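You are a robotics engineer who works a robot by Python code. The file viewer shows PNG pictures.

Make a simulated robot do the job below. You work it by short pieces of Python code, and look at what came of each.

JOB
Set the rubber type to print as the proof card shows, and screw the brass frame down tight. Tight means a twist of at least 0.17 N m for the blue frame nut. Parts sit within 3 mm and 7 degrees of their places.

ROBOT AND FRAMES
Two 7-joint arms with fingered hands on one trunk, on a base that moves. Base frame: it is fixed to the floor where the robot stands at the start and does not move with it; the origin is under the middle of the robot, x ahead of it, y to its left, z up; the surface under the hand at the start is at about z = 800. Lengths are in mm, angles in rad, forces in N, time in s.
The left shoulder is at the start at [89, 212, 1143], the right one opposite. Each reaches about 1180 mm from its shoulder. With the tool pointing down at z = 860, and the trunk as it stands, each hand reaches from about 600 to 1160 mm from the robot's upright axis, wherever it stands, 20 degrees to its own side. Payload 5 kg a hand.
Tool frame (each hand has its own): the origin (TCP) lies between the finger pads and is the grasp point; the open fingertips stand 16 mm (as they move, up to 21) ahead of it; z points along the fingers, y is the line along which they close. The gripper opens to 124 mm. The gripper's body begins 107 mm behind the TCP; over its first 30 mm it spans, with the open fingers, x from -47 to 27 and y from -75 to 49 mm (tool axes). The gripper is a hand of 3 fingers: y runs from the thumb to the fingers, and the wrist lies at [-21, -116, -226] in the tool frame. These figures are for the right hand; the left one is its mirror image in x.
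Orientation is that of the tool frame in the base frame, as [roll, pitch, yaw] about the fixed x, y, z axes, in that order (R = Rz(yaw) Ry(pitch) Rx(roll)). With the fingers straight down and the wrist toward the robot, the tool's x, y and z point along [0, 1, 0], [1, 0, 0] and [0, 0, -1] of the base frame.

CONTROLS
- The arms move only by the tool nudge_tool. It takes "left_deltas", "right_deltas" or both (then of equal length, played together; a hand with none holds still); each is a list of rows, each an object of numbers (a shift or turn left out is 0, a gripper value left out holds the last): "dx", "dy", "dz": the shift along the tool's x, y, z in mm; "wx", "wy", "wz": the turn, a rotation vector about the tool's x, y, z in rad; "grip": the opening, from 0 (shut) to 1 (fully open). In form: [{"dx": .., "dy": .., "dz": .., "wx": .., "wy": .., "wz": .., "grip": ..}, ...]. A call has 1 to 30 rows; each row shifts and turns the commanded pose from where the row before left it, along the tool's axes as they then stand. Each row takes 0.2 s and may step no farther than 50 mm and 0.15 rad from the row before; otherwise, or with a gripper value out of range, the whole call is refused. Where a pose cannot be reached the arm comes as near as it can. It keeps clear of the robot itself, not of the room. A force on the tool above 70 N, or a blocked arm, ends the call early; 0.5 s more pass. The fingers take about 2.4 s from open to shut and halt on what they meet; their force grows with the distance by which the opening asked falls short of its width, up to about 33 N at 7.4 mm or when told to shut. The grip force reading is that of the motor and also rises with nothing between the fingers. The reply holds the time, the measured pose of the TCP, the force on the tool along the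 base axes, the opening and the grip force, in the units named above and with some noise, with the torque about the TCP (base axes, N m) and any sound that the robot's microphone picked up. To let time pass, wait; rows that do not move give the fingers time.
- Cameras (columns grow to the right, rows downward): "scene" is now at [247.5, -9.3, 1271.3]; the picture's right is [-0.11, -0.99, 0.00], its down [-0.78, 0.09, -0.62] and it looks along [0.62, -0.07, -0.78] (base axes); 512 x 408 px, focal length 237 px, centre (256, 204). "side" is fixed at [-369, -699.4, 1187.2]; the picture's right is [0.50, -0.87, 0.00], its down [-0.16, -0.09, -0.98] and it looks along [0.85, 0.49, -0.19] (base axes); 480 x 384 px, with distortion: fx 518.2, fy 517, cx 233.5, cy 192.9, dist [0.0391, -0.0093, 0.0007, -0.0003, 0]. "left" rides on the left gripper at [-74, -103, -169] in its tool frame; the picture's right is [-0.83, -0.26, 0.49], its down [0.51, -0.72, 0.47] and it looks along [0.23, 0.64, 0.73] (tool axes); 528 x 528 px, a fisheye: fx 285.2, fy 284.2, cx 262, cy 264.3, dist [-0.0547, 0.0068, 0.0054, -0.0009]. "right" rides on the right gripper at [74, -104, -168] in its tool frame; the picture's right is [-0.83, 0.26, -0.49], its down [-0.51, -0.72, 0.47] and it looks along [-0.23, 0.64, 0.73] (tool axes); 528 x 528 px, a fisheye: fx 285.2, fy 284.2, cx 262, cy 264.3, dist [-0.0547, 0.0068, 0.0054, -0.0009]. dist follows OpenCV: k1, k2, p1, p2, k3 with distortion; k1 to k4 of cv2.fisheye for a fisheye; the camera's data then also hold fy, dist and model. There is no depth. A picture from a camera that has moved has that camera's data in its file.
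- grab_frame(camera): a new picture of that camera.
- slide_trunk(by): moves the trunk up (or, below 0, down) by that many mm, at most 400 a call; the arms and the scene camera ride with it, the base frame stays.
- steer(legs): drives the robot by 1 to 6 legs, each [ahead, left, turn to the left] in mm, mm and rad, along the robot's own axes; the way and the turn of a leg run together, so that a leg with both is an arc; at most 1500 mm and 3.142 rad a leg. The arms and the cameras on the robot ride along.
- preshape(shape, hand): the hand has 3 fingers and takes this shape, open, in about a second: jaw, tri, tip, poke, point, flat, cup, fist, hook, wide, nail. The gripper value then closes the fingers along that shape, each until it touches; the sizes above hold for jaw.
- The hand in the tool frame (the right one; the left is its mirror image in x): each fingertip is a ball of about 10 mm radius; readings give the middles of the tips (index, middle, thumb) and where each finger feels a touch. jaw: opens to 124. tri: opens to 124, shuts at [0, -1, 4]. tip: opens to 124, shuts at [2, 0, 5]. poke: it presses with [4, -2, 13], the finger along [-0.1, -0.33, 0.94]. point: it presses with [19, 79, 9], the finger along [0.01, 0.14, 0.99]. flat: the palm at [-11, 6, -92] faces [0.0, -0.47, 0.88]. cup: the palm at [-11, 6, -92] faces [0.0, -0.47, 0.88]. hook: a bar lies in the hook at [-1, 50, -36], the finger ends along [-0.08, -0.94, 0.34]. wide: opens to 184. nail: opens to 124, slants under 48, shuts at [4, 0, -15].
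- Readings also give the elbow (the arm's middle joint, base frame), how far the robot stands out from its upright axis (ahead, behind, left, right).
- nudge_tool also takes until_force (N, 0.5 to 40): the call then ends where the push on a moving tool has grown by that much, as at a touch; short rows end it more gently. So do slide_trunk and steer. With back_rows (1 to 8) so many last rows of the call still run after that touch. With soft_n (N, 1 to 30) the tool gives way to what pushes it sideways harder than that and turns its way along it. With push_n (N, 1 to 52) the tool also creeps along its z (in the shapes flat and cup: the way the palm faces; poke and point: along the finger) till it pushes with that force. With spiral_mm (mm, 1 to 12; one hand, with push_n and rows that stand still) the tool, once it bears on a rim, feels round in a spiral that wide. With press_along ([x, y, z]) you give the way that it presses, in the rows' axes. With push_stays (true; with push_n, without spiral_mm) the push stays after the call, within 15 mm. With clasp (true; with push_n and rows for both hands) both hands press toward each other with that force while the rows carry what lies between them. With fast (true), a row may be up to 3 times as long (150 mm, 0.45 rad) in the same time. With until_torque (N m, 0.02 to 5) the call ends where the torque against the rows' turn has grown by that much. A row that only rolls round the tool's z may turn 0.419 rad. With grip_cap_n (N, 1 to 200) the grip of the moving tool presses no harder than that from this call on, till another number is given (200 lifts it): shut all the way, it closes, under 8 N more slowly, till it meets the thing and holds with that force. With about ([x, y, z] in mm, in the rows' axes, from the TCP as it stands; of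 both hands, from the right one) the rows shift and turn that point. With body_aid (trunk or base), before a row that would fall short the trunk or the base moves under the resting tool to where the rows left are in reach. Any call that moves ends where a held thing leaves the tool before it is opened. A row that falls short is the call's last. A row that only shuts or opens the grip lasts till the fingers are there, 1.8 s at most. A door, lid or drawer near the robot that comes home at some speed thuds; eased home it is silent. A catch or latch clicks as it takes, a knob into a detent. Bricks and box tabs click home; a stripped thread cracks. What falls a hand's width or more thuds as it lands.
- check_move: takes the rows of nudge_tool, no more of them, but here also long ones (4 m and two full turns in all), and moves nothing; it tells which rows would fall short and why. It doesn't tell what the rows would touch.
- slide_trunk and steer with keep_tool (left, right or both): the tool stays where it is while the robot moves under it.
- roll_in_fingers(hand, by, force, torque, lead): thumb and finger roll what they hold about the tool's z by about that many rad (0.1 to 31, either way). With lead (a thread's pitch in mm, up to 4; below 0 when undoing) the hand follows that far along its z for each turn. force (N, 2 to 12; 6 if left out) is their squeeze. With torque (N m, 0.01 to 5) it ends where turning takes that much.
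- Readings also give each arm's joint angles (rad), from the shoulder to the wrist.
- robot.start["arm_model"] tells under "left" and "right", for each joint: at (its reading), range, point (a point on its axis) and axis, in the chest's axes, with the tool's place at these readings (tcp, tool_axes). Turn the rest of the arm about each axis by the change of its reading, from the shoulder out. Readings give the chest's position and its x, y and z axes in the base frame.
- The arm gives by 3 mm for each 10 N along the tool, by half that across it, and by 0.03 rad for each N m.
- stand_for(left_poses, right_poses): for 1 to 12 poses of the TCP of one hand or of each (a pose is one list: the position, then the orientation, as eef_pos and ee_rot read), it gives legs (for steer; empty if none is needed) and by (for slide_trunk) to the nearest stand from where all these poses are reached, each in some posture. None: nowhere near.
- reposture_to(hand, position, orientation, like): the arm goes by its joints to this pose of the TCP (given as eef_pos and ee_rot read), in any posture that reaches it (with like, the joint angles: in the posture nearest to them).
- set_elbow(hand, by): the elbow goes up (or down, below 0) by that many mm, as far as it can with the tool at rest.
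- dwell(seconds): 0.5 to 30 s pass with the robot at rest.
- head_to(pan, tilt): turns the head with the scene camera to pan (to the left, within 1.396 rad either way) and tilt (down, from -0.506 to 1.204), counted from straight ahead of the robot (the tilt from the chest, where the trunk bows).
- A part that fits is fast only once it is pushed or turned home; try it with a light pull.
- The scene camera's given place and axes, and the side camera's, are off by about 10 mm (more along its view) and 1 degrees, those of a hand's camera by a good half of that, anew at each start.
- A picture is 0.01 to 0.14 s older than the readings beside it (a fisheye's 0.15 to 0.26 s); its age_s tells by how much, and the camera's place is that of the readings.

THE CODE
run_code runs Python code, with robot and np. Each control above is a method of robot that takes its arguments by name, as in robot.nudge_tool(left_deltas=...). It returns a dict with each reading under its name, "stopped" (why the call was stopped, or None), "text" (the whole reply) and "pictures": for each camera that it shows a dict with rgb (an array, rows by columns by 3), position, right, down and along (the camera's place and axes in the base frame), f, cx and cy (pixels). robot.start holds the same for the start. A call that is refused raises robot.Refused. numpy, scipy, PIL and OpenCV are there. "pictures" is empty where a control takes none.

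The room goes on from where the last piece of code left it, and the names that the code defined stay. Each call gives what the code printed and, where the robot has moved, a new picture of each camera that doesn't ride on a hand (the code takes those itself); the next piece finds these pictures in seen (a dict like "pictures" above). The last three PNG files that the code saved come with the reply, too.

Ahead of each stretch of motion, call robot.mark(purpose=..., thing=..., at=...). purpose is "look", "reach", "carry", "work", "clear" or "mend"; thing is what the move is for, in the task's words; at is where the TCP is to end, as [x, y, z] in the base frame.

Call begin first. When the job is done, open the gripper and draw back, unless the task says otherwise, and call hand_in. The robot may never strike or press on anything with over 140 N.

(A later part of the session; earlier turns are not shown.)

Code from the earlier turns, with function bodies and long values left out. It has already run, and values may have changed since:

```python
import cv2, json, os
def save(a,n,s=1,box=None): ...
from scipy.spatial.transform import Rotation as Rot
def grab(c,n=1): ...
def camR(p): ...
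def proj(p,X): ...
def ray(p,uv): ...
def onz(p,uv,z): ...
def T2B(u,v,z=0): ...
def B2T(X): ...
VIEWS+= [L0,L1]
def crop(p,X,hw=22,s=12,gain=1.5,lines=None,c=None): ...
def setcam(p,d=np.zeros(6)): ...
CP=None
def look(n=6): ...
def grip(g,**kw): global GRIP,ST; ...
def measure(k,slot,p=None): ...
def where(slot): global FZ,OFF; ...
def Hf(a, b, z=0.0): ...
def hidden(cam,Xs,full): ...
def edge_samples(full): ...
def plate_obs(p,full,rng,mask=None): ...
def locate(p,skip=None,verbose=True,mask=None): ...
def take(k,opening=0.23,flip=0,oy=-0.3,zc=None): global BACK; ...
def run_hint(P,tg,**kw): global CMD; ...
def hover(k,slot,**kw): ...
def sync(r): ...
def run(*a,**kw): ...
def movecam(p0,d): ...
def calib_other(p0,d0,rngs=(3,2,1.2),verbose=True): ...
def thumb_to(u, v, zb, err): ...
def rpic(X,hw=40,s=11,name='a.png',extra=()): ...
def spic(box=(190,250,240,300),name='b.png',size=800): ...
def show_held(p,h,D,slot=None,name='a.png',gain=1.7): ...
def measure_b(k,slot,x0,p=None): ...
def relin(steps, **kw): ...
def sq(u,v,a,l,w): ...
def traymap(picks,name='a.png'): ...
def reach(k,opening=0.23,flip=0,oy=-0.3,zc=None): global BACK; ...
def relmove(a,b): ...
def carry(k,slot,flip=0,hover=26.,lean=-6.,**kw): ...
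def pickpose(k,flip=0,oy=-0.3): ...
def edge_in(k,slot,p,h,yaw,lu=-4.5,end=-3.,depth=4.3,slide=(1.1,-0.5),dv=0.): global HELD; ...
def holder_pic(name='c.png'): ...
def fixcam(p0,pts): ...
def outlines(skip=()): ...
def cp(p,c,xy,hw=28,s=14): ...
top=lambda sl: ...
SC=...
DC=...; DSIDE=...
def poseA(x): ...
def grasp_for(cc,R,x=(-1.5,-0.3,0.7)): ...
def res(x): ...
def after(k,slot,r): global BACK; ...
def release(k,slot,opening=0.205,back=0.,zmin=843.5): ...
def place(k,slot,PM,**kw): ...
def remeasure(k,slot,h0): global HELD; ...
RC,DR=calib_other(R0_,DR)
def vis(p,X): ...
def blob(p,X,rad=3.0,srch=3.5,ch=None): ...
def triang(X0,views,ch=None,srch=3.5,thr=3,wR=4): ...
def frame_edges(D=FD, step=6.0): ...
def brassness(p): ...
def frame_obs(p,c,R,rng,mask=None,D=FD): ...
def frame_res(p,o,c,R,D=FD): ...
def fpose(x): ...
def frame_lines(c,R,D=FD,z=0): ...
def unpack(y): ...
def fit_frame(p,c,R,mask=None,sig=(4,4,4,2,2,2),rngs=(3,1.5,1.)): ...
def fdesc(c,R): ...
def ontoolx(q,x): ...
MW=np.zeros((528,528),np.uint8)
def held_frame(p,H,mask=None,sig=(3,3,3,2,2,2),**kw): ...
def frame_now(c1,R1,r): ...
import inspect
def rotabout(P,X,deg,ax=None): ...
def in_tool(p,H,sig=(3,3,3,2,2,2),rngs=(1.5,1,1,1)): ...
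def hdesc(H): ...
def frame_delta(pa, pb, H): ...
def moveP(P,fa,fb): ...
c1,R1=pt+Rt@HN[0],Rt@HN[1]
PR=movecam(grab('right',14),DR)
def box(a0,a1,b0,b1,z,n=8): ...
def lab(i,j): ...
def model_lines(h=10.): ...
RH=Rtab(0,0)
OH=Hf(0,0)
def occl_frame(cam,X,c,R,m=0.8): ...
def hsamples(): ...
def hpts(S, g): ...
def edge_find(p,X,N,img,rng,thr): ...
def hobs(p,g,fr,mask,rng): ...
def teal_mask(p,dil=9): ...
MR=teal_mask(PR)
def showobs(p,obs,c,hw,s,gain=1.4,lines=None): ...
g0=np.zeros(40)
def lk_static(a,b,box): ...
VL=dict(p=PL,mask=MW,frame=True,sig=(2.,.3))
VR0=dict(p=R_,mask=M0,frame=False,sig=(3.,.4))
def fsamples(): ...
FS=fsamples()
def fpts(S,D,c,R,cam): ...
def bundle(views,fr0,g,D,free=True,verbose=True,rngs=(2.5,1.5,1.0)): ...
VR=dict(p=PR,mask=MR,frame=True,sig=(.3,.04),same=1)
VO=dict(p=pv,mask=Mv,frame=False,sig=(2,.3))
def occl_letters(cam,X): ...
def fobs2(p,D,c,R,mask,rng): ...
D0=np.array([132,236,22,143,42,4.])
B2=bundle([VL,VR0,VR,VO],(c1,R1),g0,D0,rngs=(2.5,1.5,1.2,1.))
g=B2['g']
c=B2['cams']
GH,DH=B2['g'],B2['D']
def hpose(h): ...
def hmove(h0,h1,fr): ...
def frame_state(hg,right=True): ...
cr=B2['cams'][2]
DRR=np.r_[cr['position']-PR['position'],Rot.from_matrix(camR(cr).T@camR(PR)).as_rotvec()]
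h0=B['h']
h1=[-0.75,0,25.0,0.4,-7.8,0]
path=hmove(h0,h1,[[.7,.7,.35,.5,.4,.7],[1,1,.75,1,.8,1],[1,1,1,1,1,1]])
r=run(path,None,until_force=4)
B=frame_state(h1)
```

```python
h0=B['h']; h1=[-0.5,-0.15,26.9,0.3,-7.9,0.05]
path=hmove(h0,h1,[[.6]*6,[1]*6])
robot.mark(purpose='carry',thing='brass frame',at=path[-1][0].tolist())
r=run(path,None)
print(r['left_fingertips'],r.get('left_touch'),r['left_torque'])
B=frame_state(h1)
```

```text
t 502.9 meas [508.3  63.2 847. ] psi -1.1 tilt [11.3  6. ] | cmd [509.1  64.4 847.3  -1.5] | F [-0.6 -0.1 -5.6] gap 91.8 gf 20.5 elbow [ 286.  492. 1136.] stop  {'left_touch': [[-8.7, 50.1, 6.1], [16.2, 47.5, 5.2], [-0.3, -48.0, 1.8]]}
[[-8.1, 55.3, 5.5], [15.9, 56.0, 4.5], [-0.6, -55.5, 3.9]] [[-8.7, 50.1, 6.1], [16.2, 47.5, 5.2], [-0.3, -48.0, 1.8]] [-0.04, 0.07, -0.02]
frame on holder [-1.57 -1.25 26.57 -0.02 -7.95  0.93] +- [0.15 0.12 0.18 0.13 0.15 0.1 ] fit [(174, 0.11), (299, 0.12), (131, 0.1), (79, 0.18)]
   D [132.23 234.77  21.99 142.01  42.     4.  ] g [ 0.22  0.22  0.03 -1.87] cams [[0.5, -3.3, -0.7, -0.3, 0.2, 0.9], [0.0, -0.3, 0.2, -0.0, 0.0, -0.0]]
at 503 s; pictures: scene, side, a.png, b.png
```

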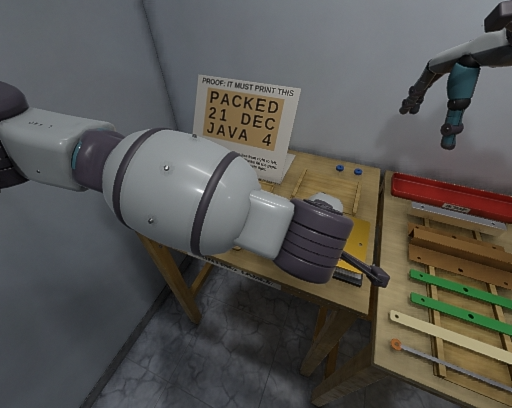

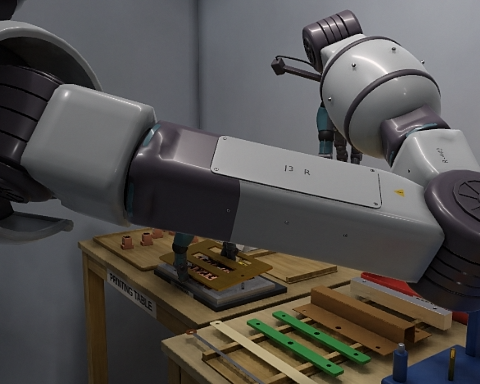

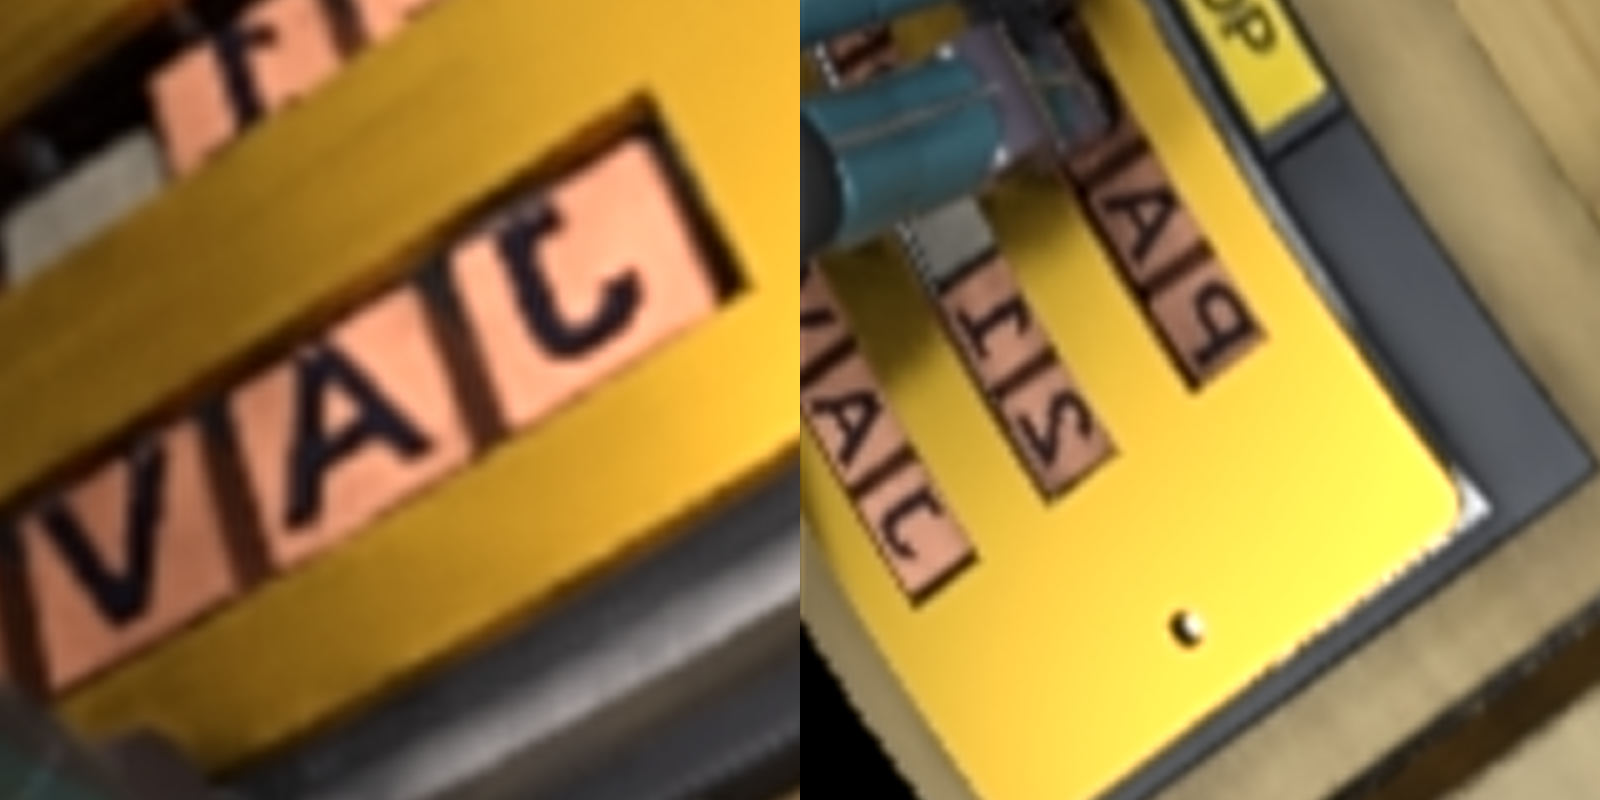

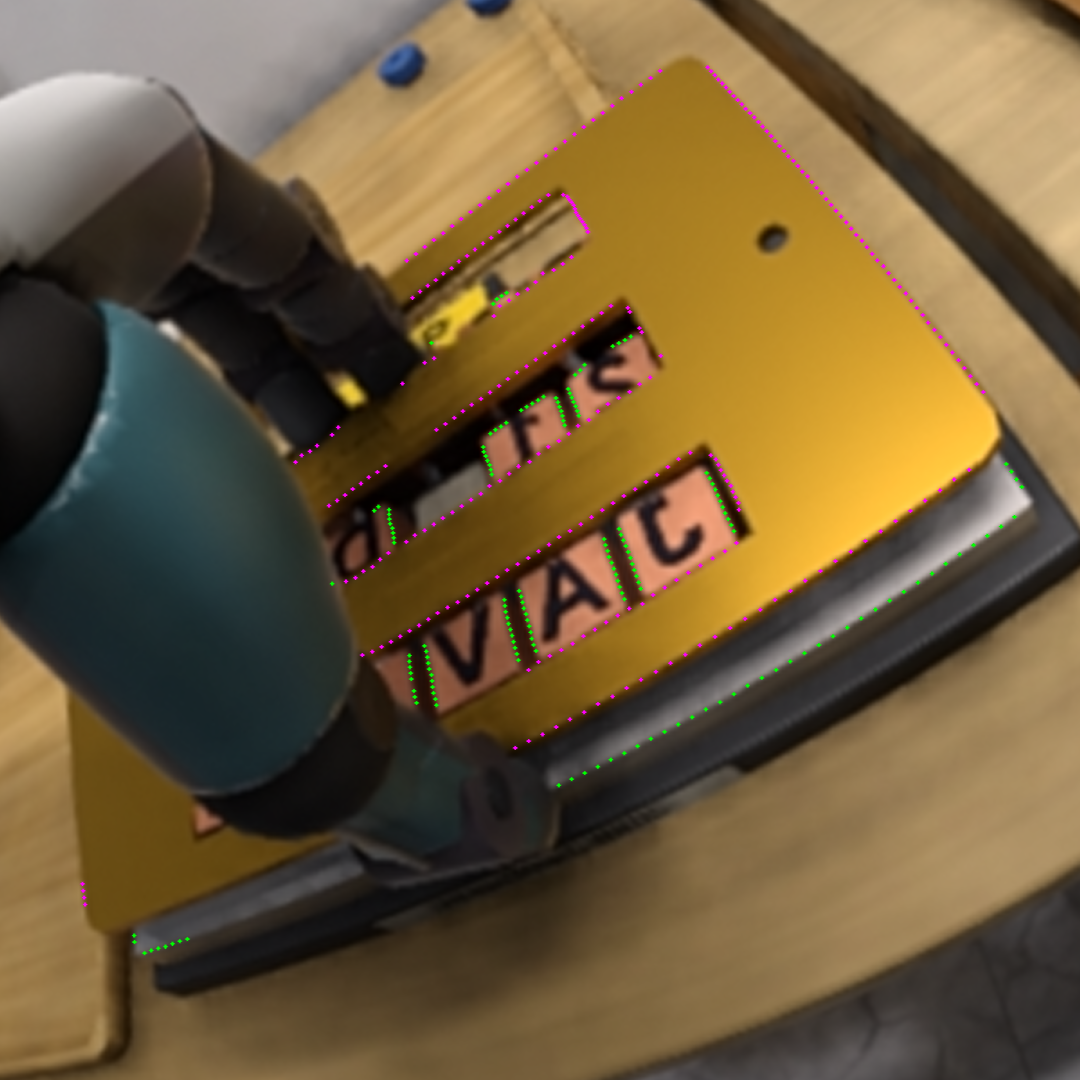

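```python
f0=B['f']; X=f0[0]+f0[1]@np.array([-53,0,-4.])
b=rotabout(CP,X,-0.9); b=(b[0]+[0,0,0.6]+RH@[-0.3,-0.3,0],b[1]); a=((CP[0]+b[0])/2,rotabout(CP,X,-0.45)[1])
robot.mark(purpose='carry',thing='brass frame',at=b[0].tolist())
r=run([CP,a,b],None)
print(r['left_fingertips'],r.get('left_touch'),r['left_torque'])
B=frame_state([-1,-.4,27.8,0,-8.8,0.3])
```

```text
t 503.7 meas [508.5  61.2 847.4] psi -1.1 tilt [12.1  6.1] | cmd [508.6  64.1 848.5  -1.5] | F [ 0.   0.9 -7.8] gap 91.8 gf 19.4 elbow [ 288.  492. 1134.] stop  {'left_touch': [[-7.5, 49.4, 5.0], [16.8, 47.8, 5.0], [-1.4, -48.4, 2.5]]}
[[-8.1, 55.3, 5.5], [15.9, 56.0, 4.5], [-0.6, -55.5, 3.9]] [[-7.5, 49.4, 5.0], [16.8, 47.8, 5.0], [-1.4, -48.4, 2.5]] [0.0, 0.14, -0.05]
frame on holder [-0.72  0.68 27.91 -0.33 -8.41  0.08] +- [0.14 0.1  0.17 0.13 0.17 0.09] fit [(188, 0.14), (314, 0.1), (192, 0.1), (101, 0.2)]
   D [132.23 234.77  21.99 142.01  42.     4.  ] g [ 0.22  0.22  0.03 -1.87] cams [[1.3, 0.3, -0.2, 0.0, 0.3, 0.4], [0.0, 0.3, -0.8, 0.0, -0.0, -0.0]]
at 504 s; pictures: scene, side, a.png, b.png
```

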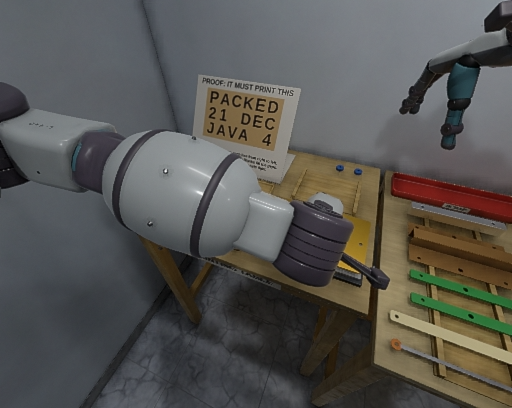

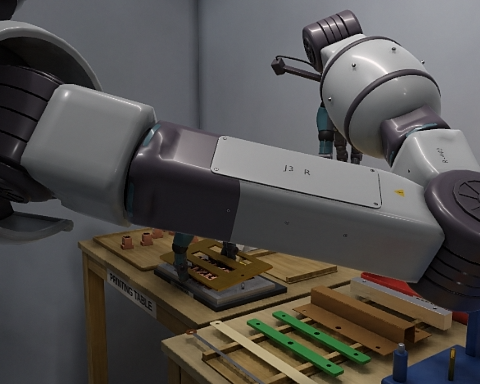

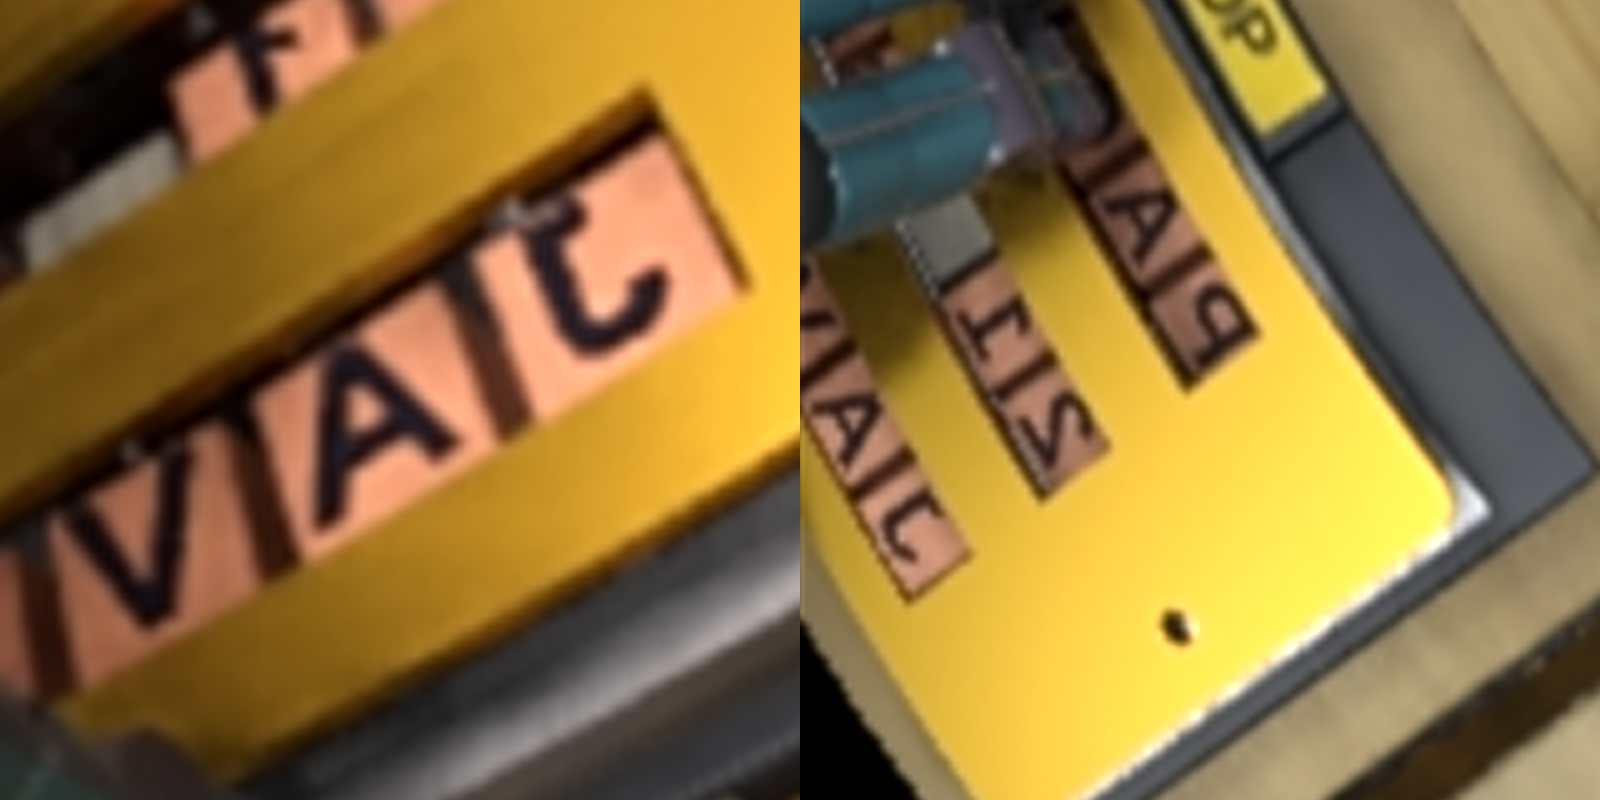

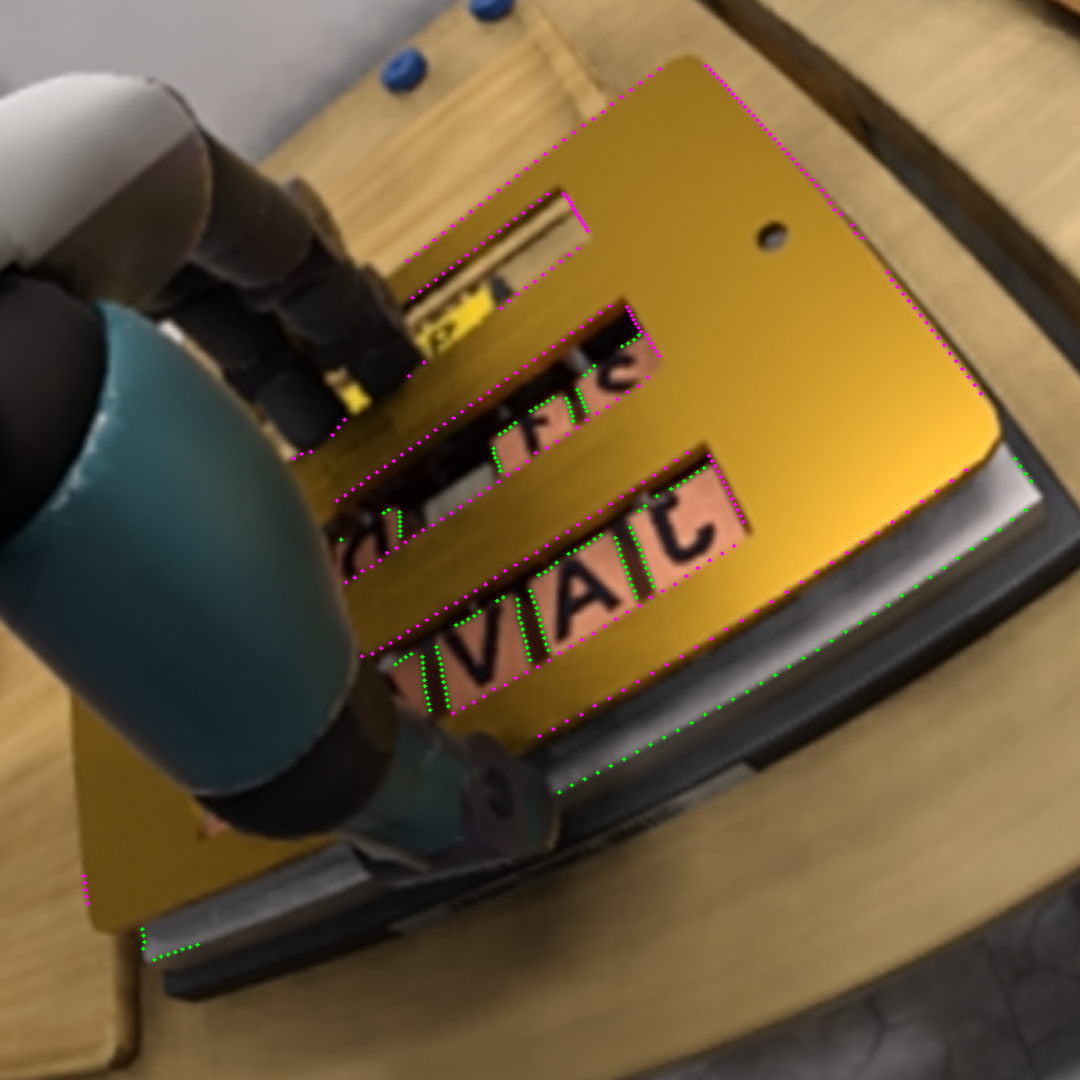

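```python
robot.mark(purpose='carry',thing='brass frame',at=CP[0].tolist())
r=grip(0.535)
print(r['text'])
p=look(10); setcam(p); pr=movecam(grab('right',12),DR)
save(crop(p,None,160,3.4,1.3,None,c=(290,330)),'a.png')
save(crop(pr,None,95,5.5,1.3,None,c=(70,370)),'b.png')
spic((150,230,290,320),'c.png',1100)
```

```text
grip gap 98.6 gf 0.1 touch None tips [[-8.8, 58.0, 5.2], [-1.8, -59.9, 4.3]] F [0.1, 0.7, 0.0]
t: 504.7
left_eef_pos: [485.5, -163.9, 847.6]
left_ee_rot: [2.924, -0.1, 1.13]
left_contact_force: [0.1, 0.7, 0.0]
left_mean force: [-0.56, 0.29, -2.47]
left_torque: [-0.02, 0.0, -0.02]
left_finger_gap: 98.6
left_finger_force: 0.1
left_shape: wide
left_fingertips: [[-8.8, 58.0, 5.2], [15.9, 58.5, 5.1], [-1.8, -59.9, 4.3]]
left_joint angles: [2.143, 0.346, -1.824, 2.286, 0.524, -1.473, 1.604]
left_elbow: [475.2, 320.7, 1131.1]
right_eef_pos: [605.2, -387.1, 1049.0]
right_ee_rot: [-3.137, -0.002, 1.571]
right_contact_force: [-0.2, -0.1, 1.3]
right_mean force: [0.2, 0.11, -0.22]
right_torque: [0.0, -0.01, -0.02]
right_finger_gap: 123.7
right_finger_force: 0.1
right_shape: jaw
right_fingertips: [[9.5, 71.7, 4.3], [-16.6, 72.2, 5.7], [0.5, -71.8, 2.1]]
right_joint angles: [1.517, 1.122, -0.482, 2.077, -2.018, 1.648, -2.482]
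right_elbow: [207.4, -653.3, 1039.0]
left joints allow a turn about the tool's z of: [1.222, -1.396]
trunk travel left (down, up): [-337.0, 226.0]
robot x, y, heading: [-76.6, -19.0, 0.003]
stands out: [781.0, 287.0, 426.0, 731.0]
chest position: [-7.8, -19.8, 1156.8]
chest axes: [[0.8369, 0.0001, -0.5473], [-0.0002, 1.0, 0.0], [0.5473, 0.0001, 0.8369]]
head pan, tilt: [-0.049, 0.799]
at 505 s; pictures: scene, side, a.png, b.png, c.png
```

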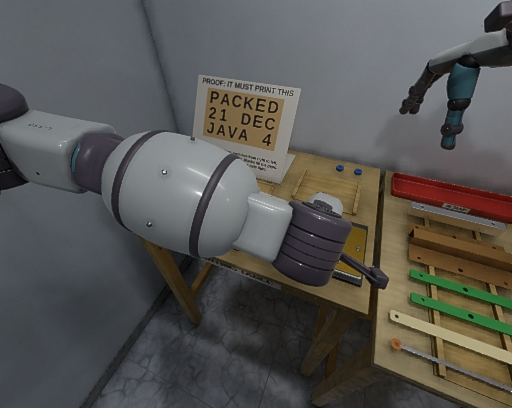

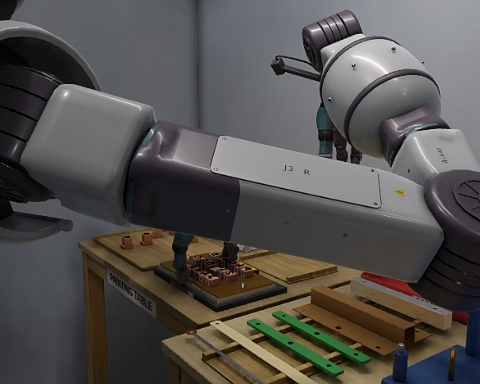

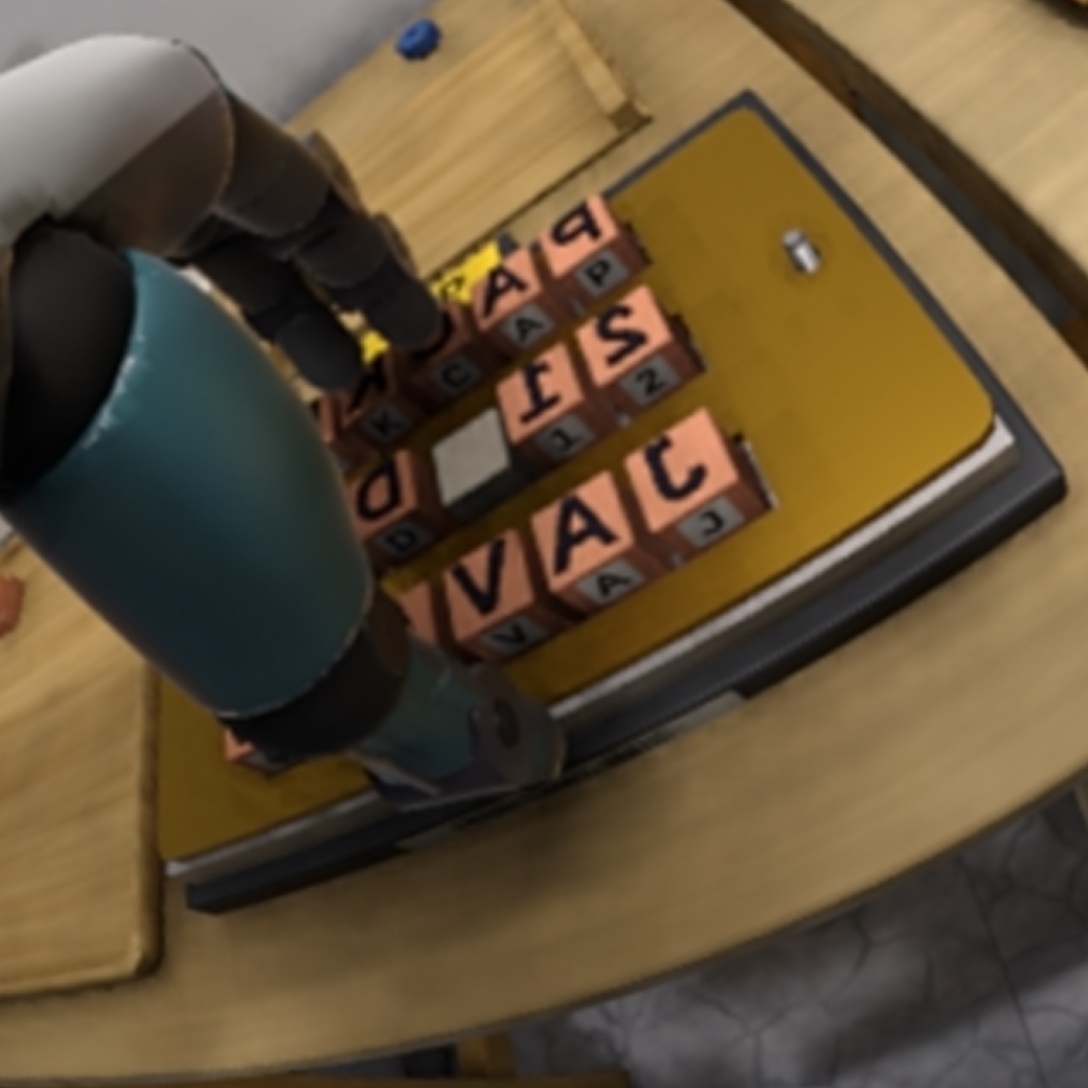

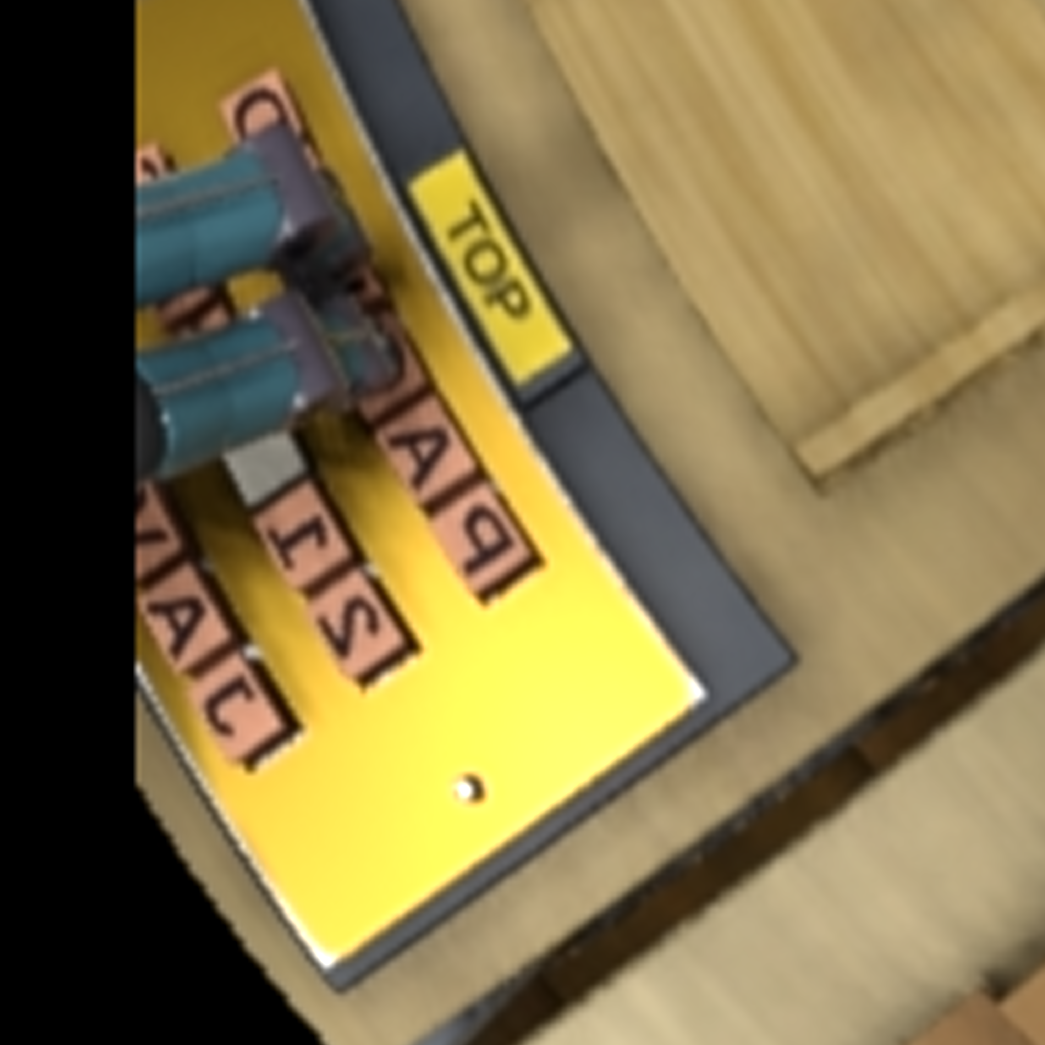

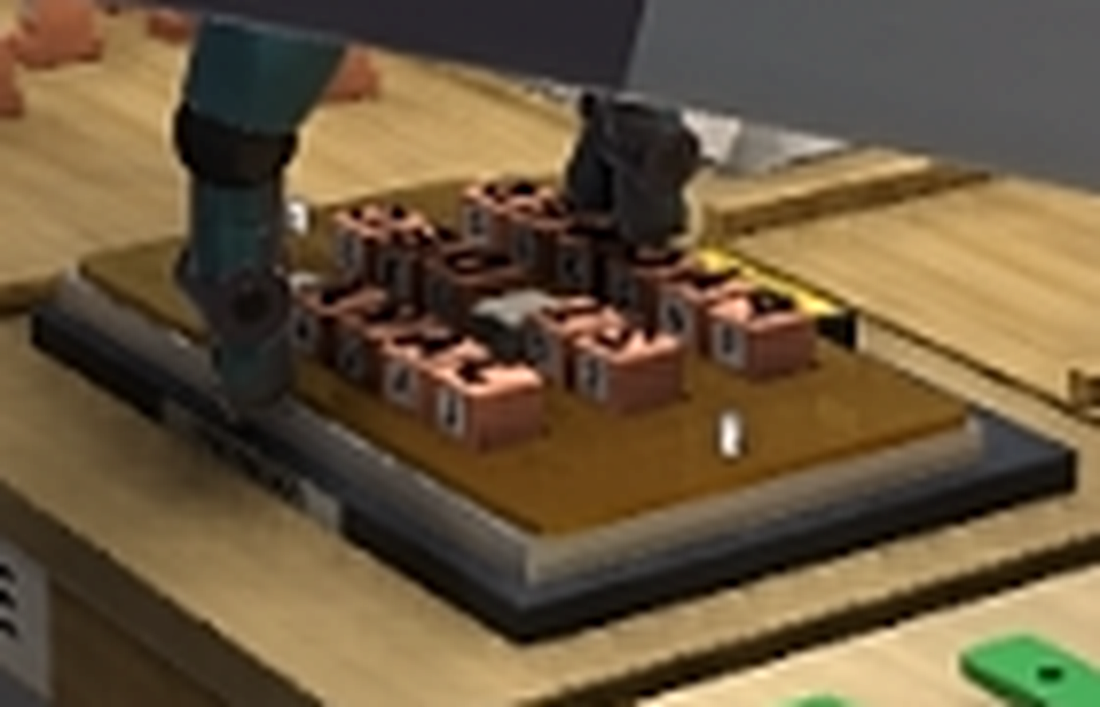

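```python
S_=grab('scene',12); D_=grab('side',12)
def enh(p,s=2.2):
    f=p['f32'].astype(np.float32); g=cv2.cvtColor(f,cv2.COLOR_RGB2GRAY); hp=g-cv2.GaussianBlur(g,(0,0),6)
    im=np.clip(f*1.2+hp[...,None]*5,0,255).astype(np.uint8); return cv2.resize(im,None,fx=s,fy=s,interpolation=cv2.INTER_CUBIC)
save(enh(S_,2.4),'a.png'); save(enh(D_,2.4),'b.png'); save(enh(pr,2),'c.png')
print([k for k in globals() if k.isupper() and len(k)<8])
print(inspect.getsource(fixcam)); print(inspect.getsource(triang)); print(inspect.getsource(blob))
```

```text
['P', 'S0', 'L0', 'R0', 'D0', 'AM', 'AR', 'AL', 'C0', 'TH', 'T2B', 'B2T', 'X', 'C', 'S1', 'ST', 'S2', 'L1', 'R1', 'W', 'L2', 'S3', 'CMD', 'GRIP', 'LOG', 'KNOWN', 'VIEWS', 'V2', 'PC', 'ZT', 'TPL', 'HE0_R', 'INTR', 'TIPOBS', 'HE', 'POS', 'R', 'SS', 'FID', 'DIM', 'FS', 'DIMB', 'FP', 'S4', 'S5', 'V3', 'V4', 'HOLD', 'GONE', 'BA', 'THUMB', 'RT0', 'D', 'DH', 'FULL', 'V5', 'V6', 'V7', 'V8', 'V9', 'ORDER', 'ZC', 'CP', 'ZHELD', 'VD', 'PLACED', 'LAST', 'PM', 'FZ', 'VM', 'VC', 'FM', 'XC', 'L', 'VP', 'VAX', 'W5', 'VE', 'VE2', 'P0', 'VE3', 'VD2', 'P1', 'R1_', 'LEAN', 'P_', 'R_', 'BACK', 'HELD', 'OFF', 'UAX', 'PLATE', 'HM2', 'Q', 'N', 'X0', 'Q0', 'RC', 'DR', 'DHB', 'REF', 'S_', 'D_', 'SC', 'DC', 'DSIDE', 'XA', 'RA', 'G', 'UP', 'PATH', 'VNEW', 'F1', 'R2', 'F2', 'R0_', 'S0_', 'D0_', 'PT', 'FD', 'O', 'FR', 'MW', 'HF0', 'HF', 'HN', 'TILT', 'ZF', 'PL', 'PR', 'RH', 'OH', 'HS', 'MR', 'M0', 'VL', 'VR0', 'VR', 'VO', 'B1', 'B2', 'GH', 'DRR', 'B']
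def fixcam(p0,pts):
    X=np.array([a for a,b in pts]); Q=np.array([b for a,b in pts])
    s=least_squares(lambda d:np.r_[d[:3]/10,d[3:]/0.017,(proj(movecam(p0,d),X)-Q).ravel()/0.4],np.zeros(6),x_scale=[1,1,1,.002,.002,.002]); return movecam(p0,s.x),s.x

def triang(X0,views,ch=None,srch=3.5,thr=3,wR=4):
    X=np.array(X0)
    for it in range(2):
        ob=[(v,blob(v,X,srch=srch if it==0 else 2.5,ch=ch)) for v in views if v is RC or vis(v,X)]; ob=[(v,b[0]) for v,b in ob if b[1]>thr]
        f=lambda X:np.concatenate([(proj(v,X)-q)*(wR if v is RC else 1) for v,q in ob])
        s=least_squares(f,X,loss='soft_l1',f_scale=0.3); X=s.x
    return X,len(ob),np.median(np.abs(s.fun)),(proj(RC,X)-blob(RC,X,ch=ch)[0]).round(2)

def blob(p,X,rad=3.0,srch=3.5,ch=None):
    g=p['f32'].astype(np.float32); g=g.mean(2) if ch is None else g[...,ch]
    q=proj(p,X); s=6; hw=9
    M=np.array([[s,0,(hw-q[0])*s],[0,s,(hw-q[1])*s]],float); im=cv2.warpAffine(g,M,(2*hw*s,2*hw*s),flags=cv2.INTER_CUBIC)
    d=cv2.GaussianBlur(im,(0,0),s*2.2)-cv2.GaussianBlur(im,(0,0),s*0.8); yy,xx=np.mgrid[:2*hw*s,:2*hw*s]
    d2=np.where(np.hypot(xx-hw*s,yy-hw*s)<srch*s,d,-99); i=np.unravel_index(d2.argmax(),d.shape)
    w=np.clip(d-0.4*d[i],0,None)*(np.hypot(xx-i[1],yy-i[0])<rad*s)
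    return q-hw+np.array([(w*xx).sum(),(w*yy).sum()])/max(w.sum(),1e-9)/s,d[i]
at 505 s; pictures: a.png, b.png, c.png
```

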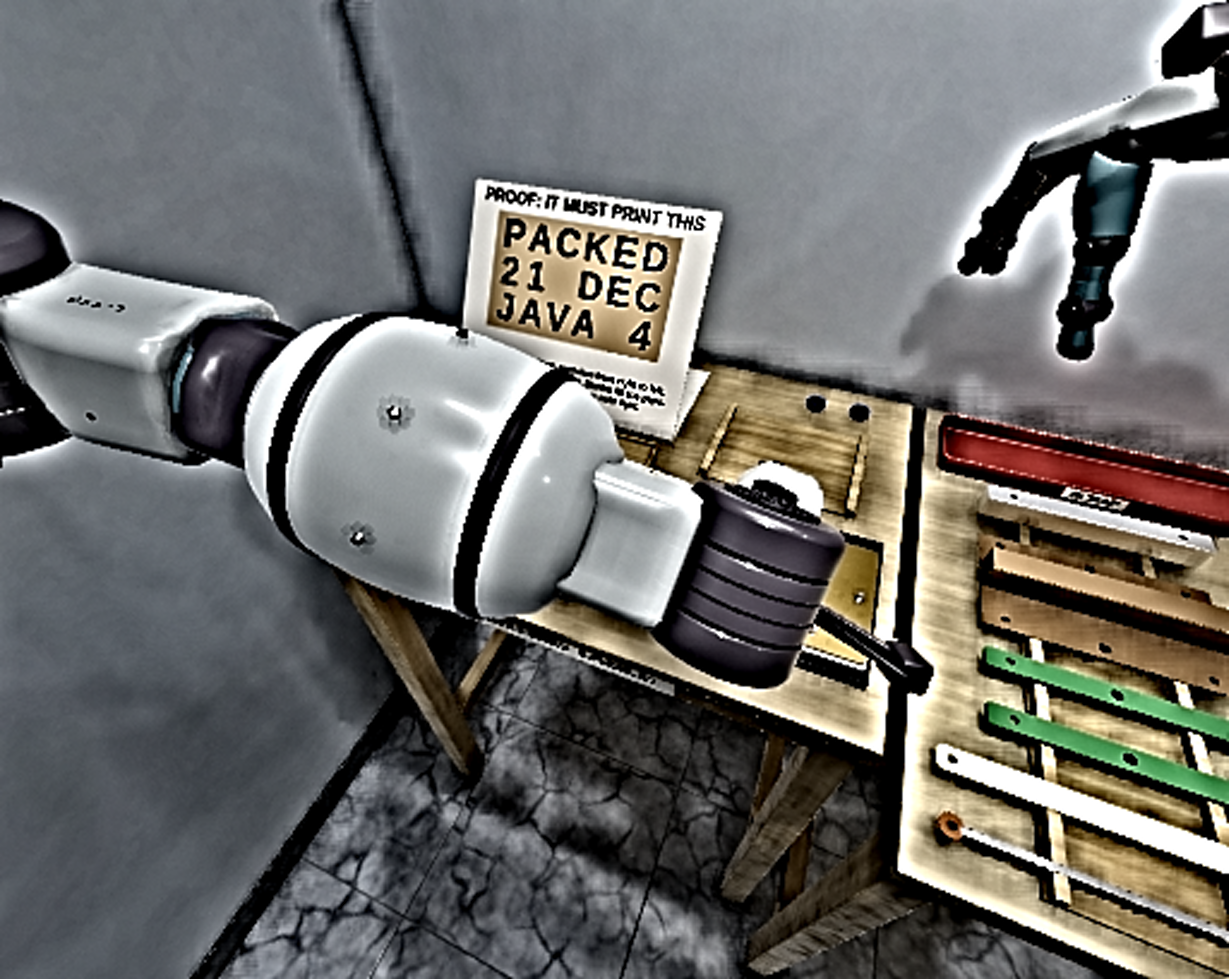

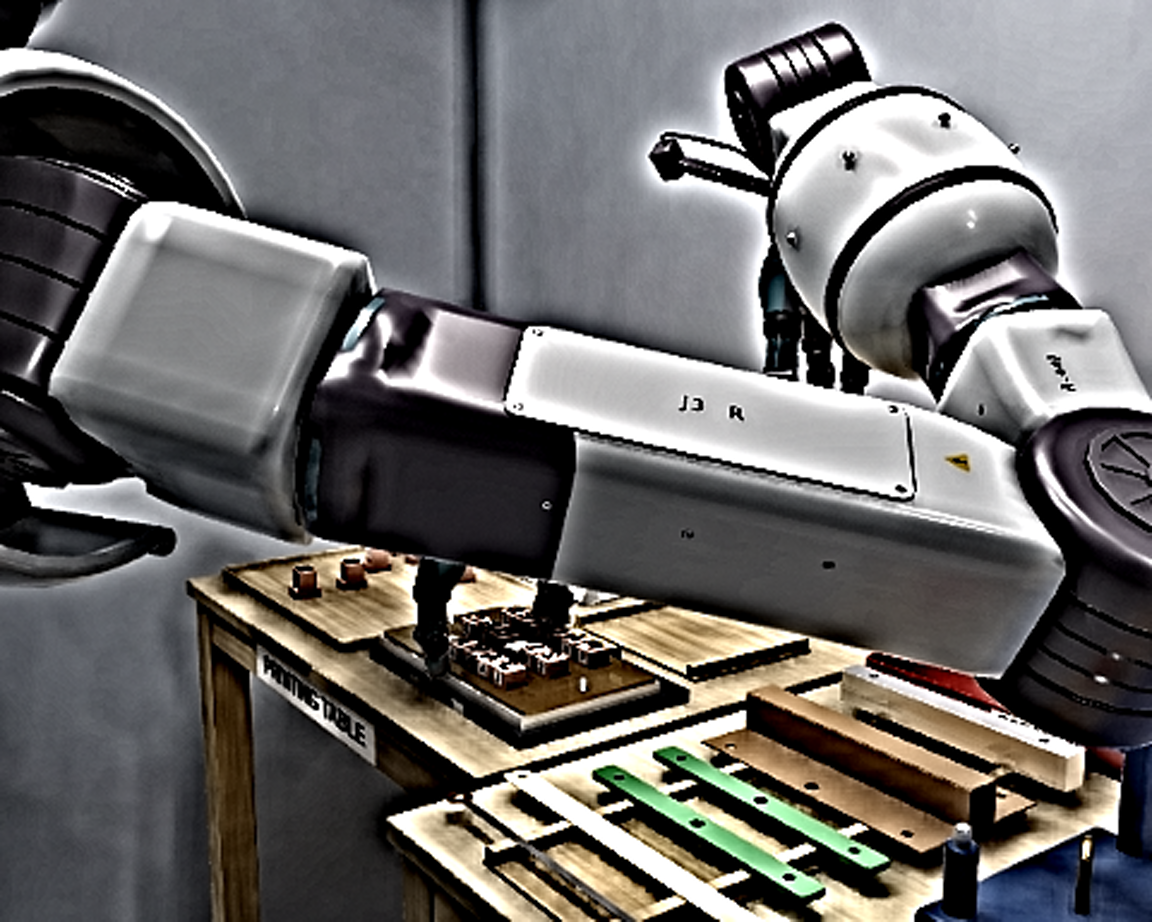

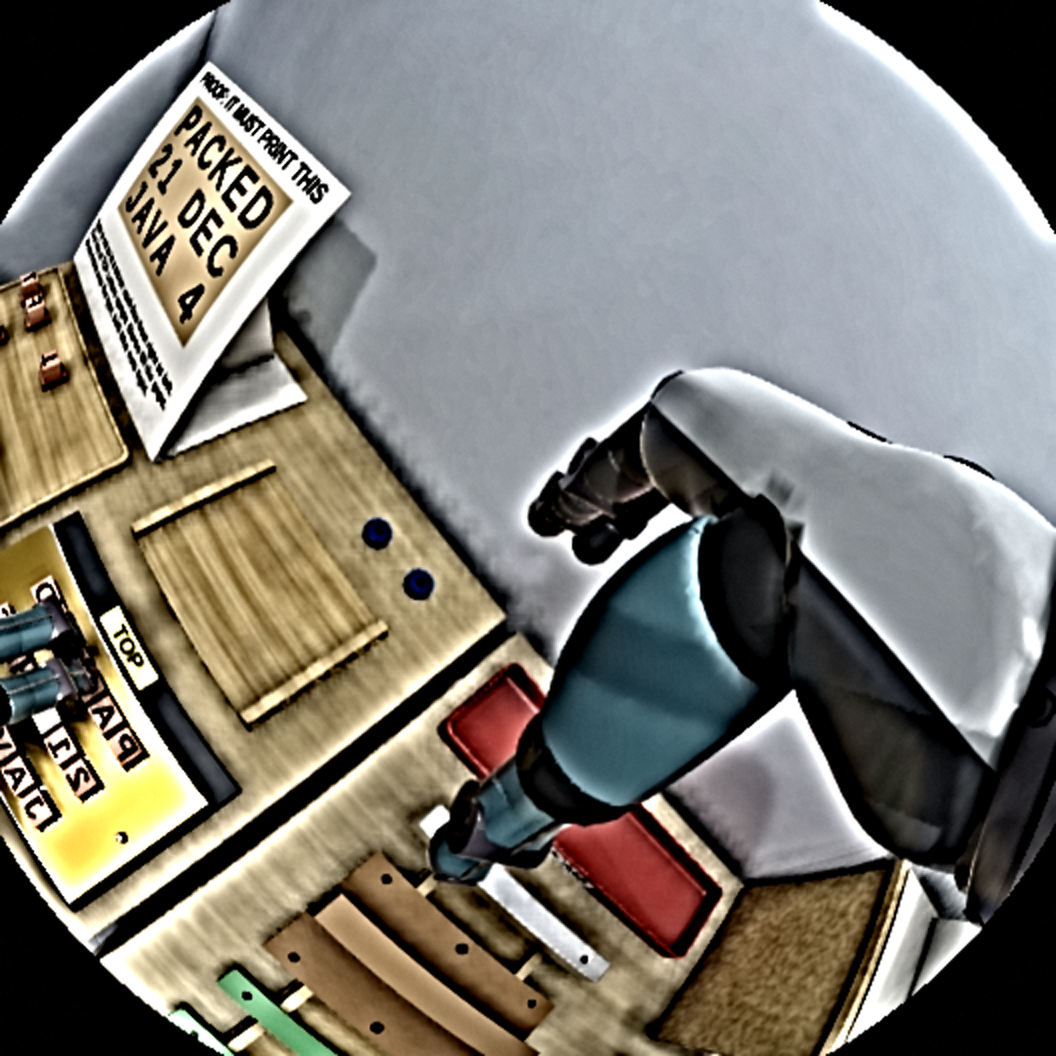

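```python
print(type(SC),type(DC),DSIDE,DR)
def tline(cam,pts):
    o=B2T(np.array(cam['position'])); out=[]
    for q in pts:
        d=B2T(ray(cam,np.array(q))) if np.ndim(ray(cam,np.array(q)))==1 else B2T(ray(cam,np.array(q))[-1]); out.append(np.degrees(np.arctan2(d[1],d[0])))
    return o,np.array(out)
sd=movecam(D_,DSIDE)
# scene: recalibrate on the holder, nuts and table corners
print('scene pred',proj(S_,np.array([T2B(840.5,44,808),T2B(841.5,-12.3,808),Hf(0,-103.5,9)]))*2.4)
sc,dsc=fixcam(S_,[(T2B(840.5,44,807),(np.array([816,404])+.5)/2.4-.5),(T2B(841.5,-12.3,807),(np.array([859,412])+.5)/2.4-.5),(Hf(0,-103.5,9),(np.array([858,598])+.5)/2.4-.5),(T2B(833,190,1038),(np.array([722,212])+.5)/2.4-.5)]); print(dsc)
A=[tline(c_,[(np.array(q)+.5)/s-.5 for q in pts]) for c_,s,pts in[(sc,2.4,[(343,3),(384,160),(422,300)]),(sd,2.4,[(478,5),(481,160),(483,300)]),(movecam(pr,DRR),2,[(214,25),(207,55)])]]
for o,a in A: print(o.round(),a.round(2))
def inter(a,b):
    d=lambda x:np.array([np.cos(np.radians(x[1].mean())),np.sin(np.radians(x[1].mean()))]); t=np.linalg.solve(np.c_[d(a),-d(b)],b[0][:2]-a[0][:2]); return a[0][:2]+t[0]*d(a)
print(inter(A[0],A[1]),inter(A[0],A[2]),inter(A[1],A[2]))
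prc=movecam(pr,DRR)
print('table back edge',[B2T(onz(prc,np.array(q)/2,800.)).round() for q in[(285,335),(400,490),(505,617)]])
print('nuts',[B2T(onz(prc,np.array(q)/2-.25,812.)).round(1) for q in[(377,531),(419,583)]])
v=VIEWS[156]; setcam(v); save(enh(v,2),'a.png')
save(np.hstack([crop(prc,T2B(841,16,812),28,14,1.3),crop(v,T2B(841,16,812),42,28/3,1.6)]),'b.png')
```

```text
<class 'dict'> <class 'dict'> [-5.89808654 -7.17619926 -4.2266955   0.00527091 -0.00379809 -0.00989634] [ 5.51955155 -1.44237913 -1.57440001 -0.00261461 -0.01001118  0.00634593]
scene pred [[811.97255964 406.89752114]
 [855.06615316 416.51033506]
 [852.09744277 601.19930546]]
[  0.24758652 -16.38332589 -10.16094641   0.03654308  -0.01409825  -0.00395451]
[ 175.   39. 1272.] [42.63 42.95 43.21]
[ -34. -799. 1183.] [58.22 58.19 58.2 ]
[ 594.  -66. 1217.] [68.47 68.18]
[907.95827896 720.6662614 ] [905.78374551 718.64357755] [904.13929569 714.50572899]
table back edge [array([896., 293., 800.]), array([895.,  72., 800.]), array([897., -80., 800.])]
nuts [array([840.2,  46.1, 812. ]), array([841.5, -11.1, 812. ])]
at 505 s; pictures: a.png, b.png
```

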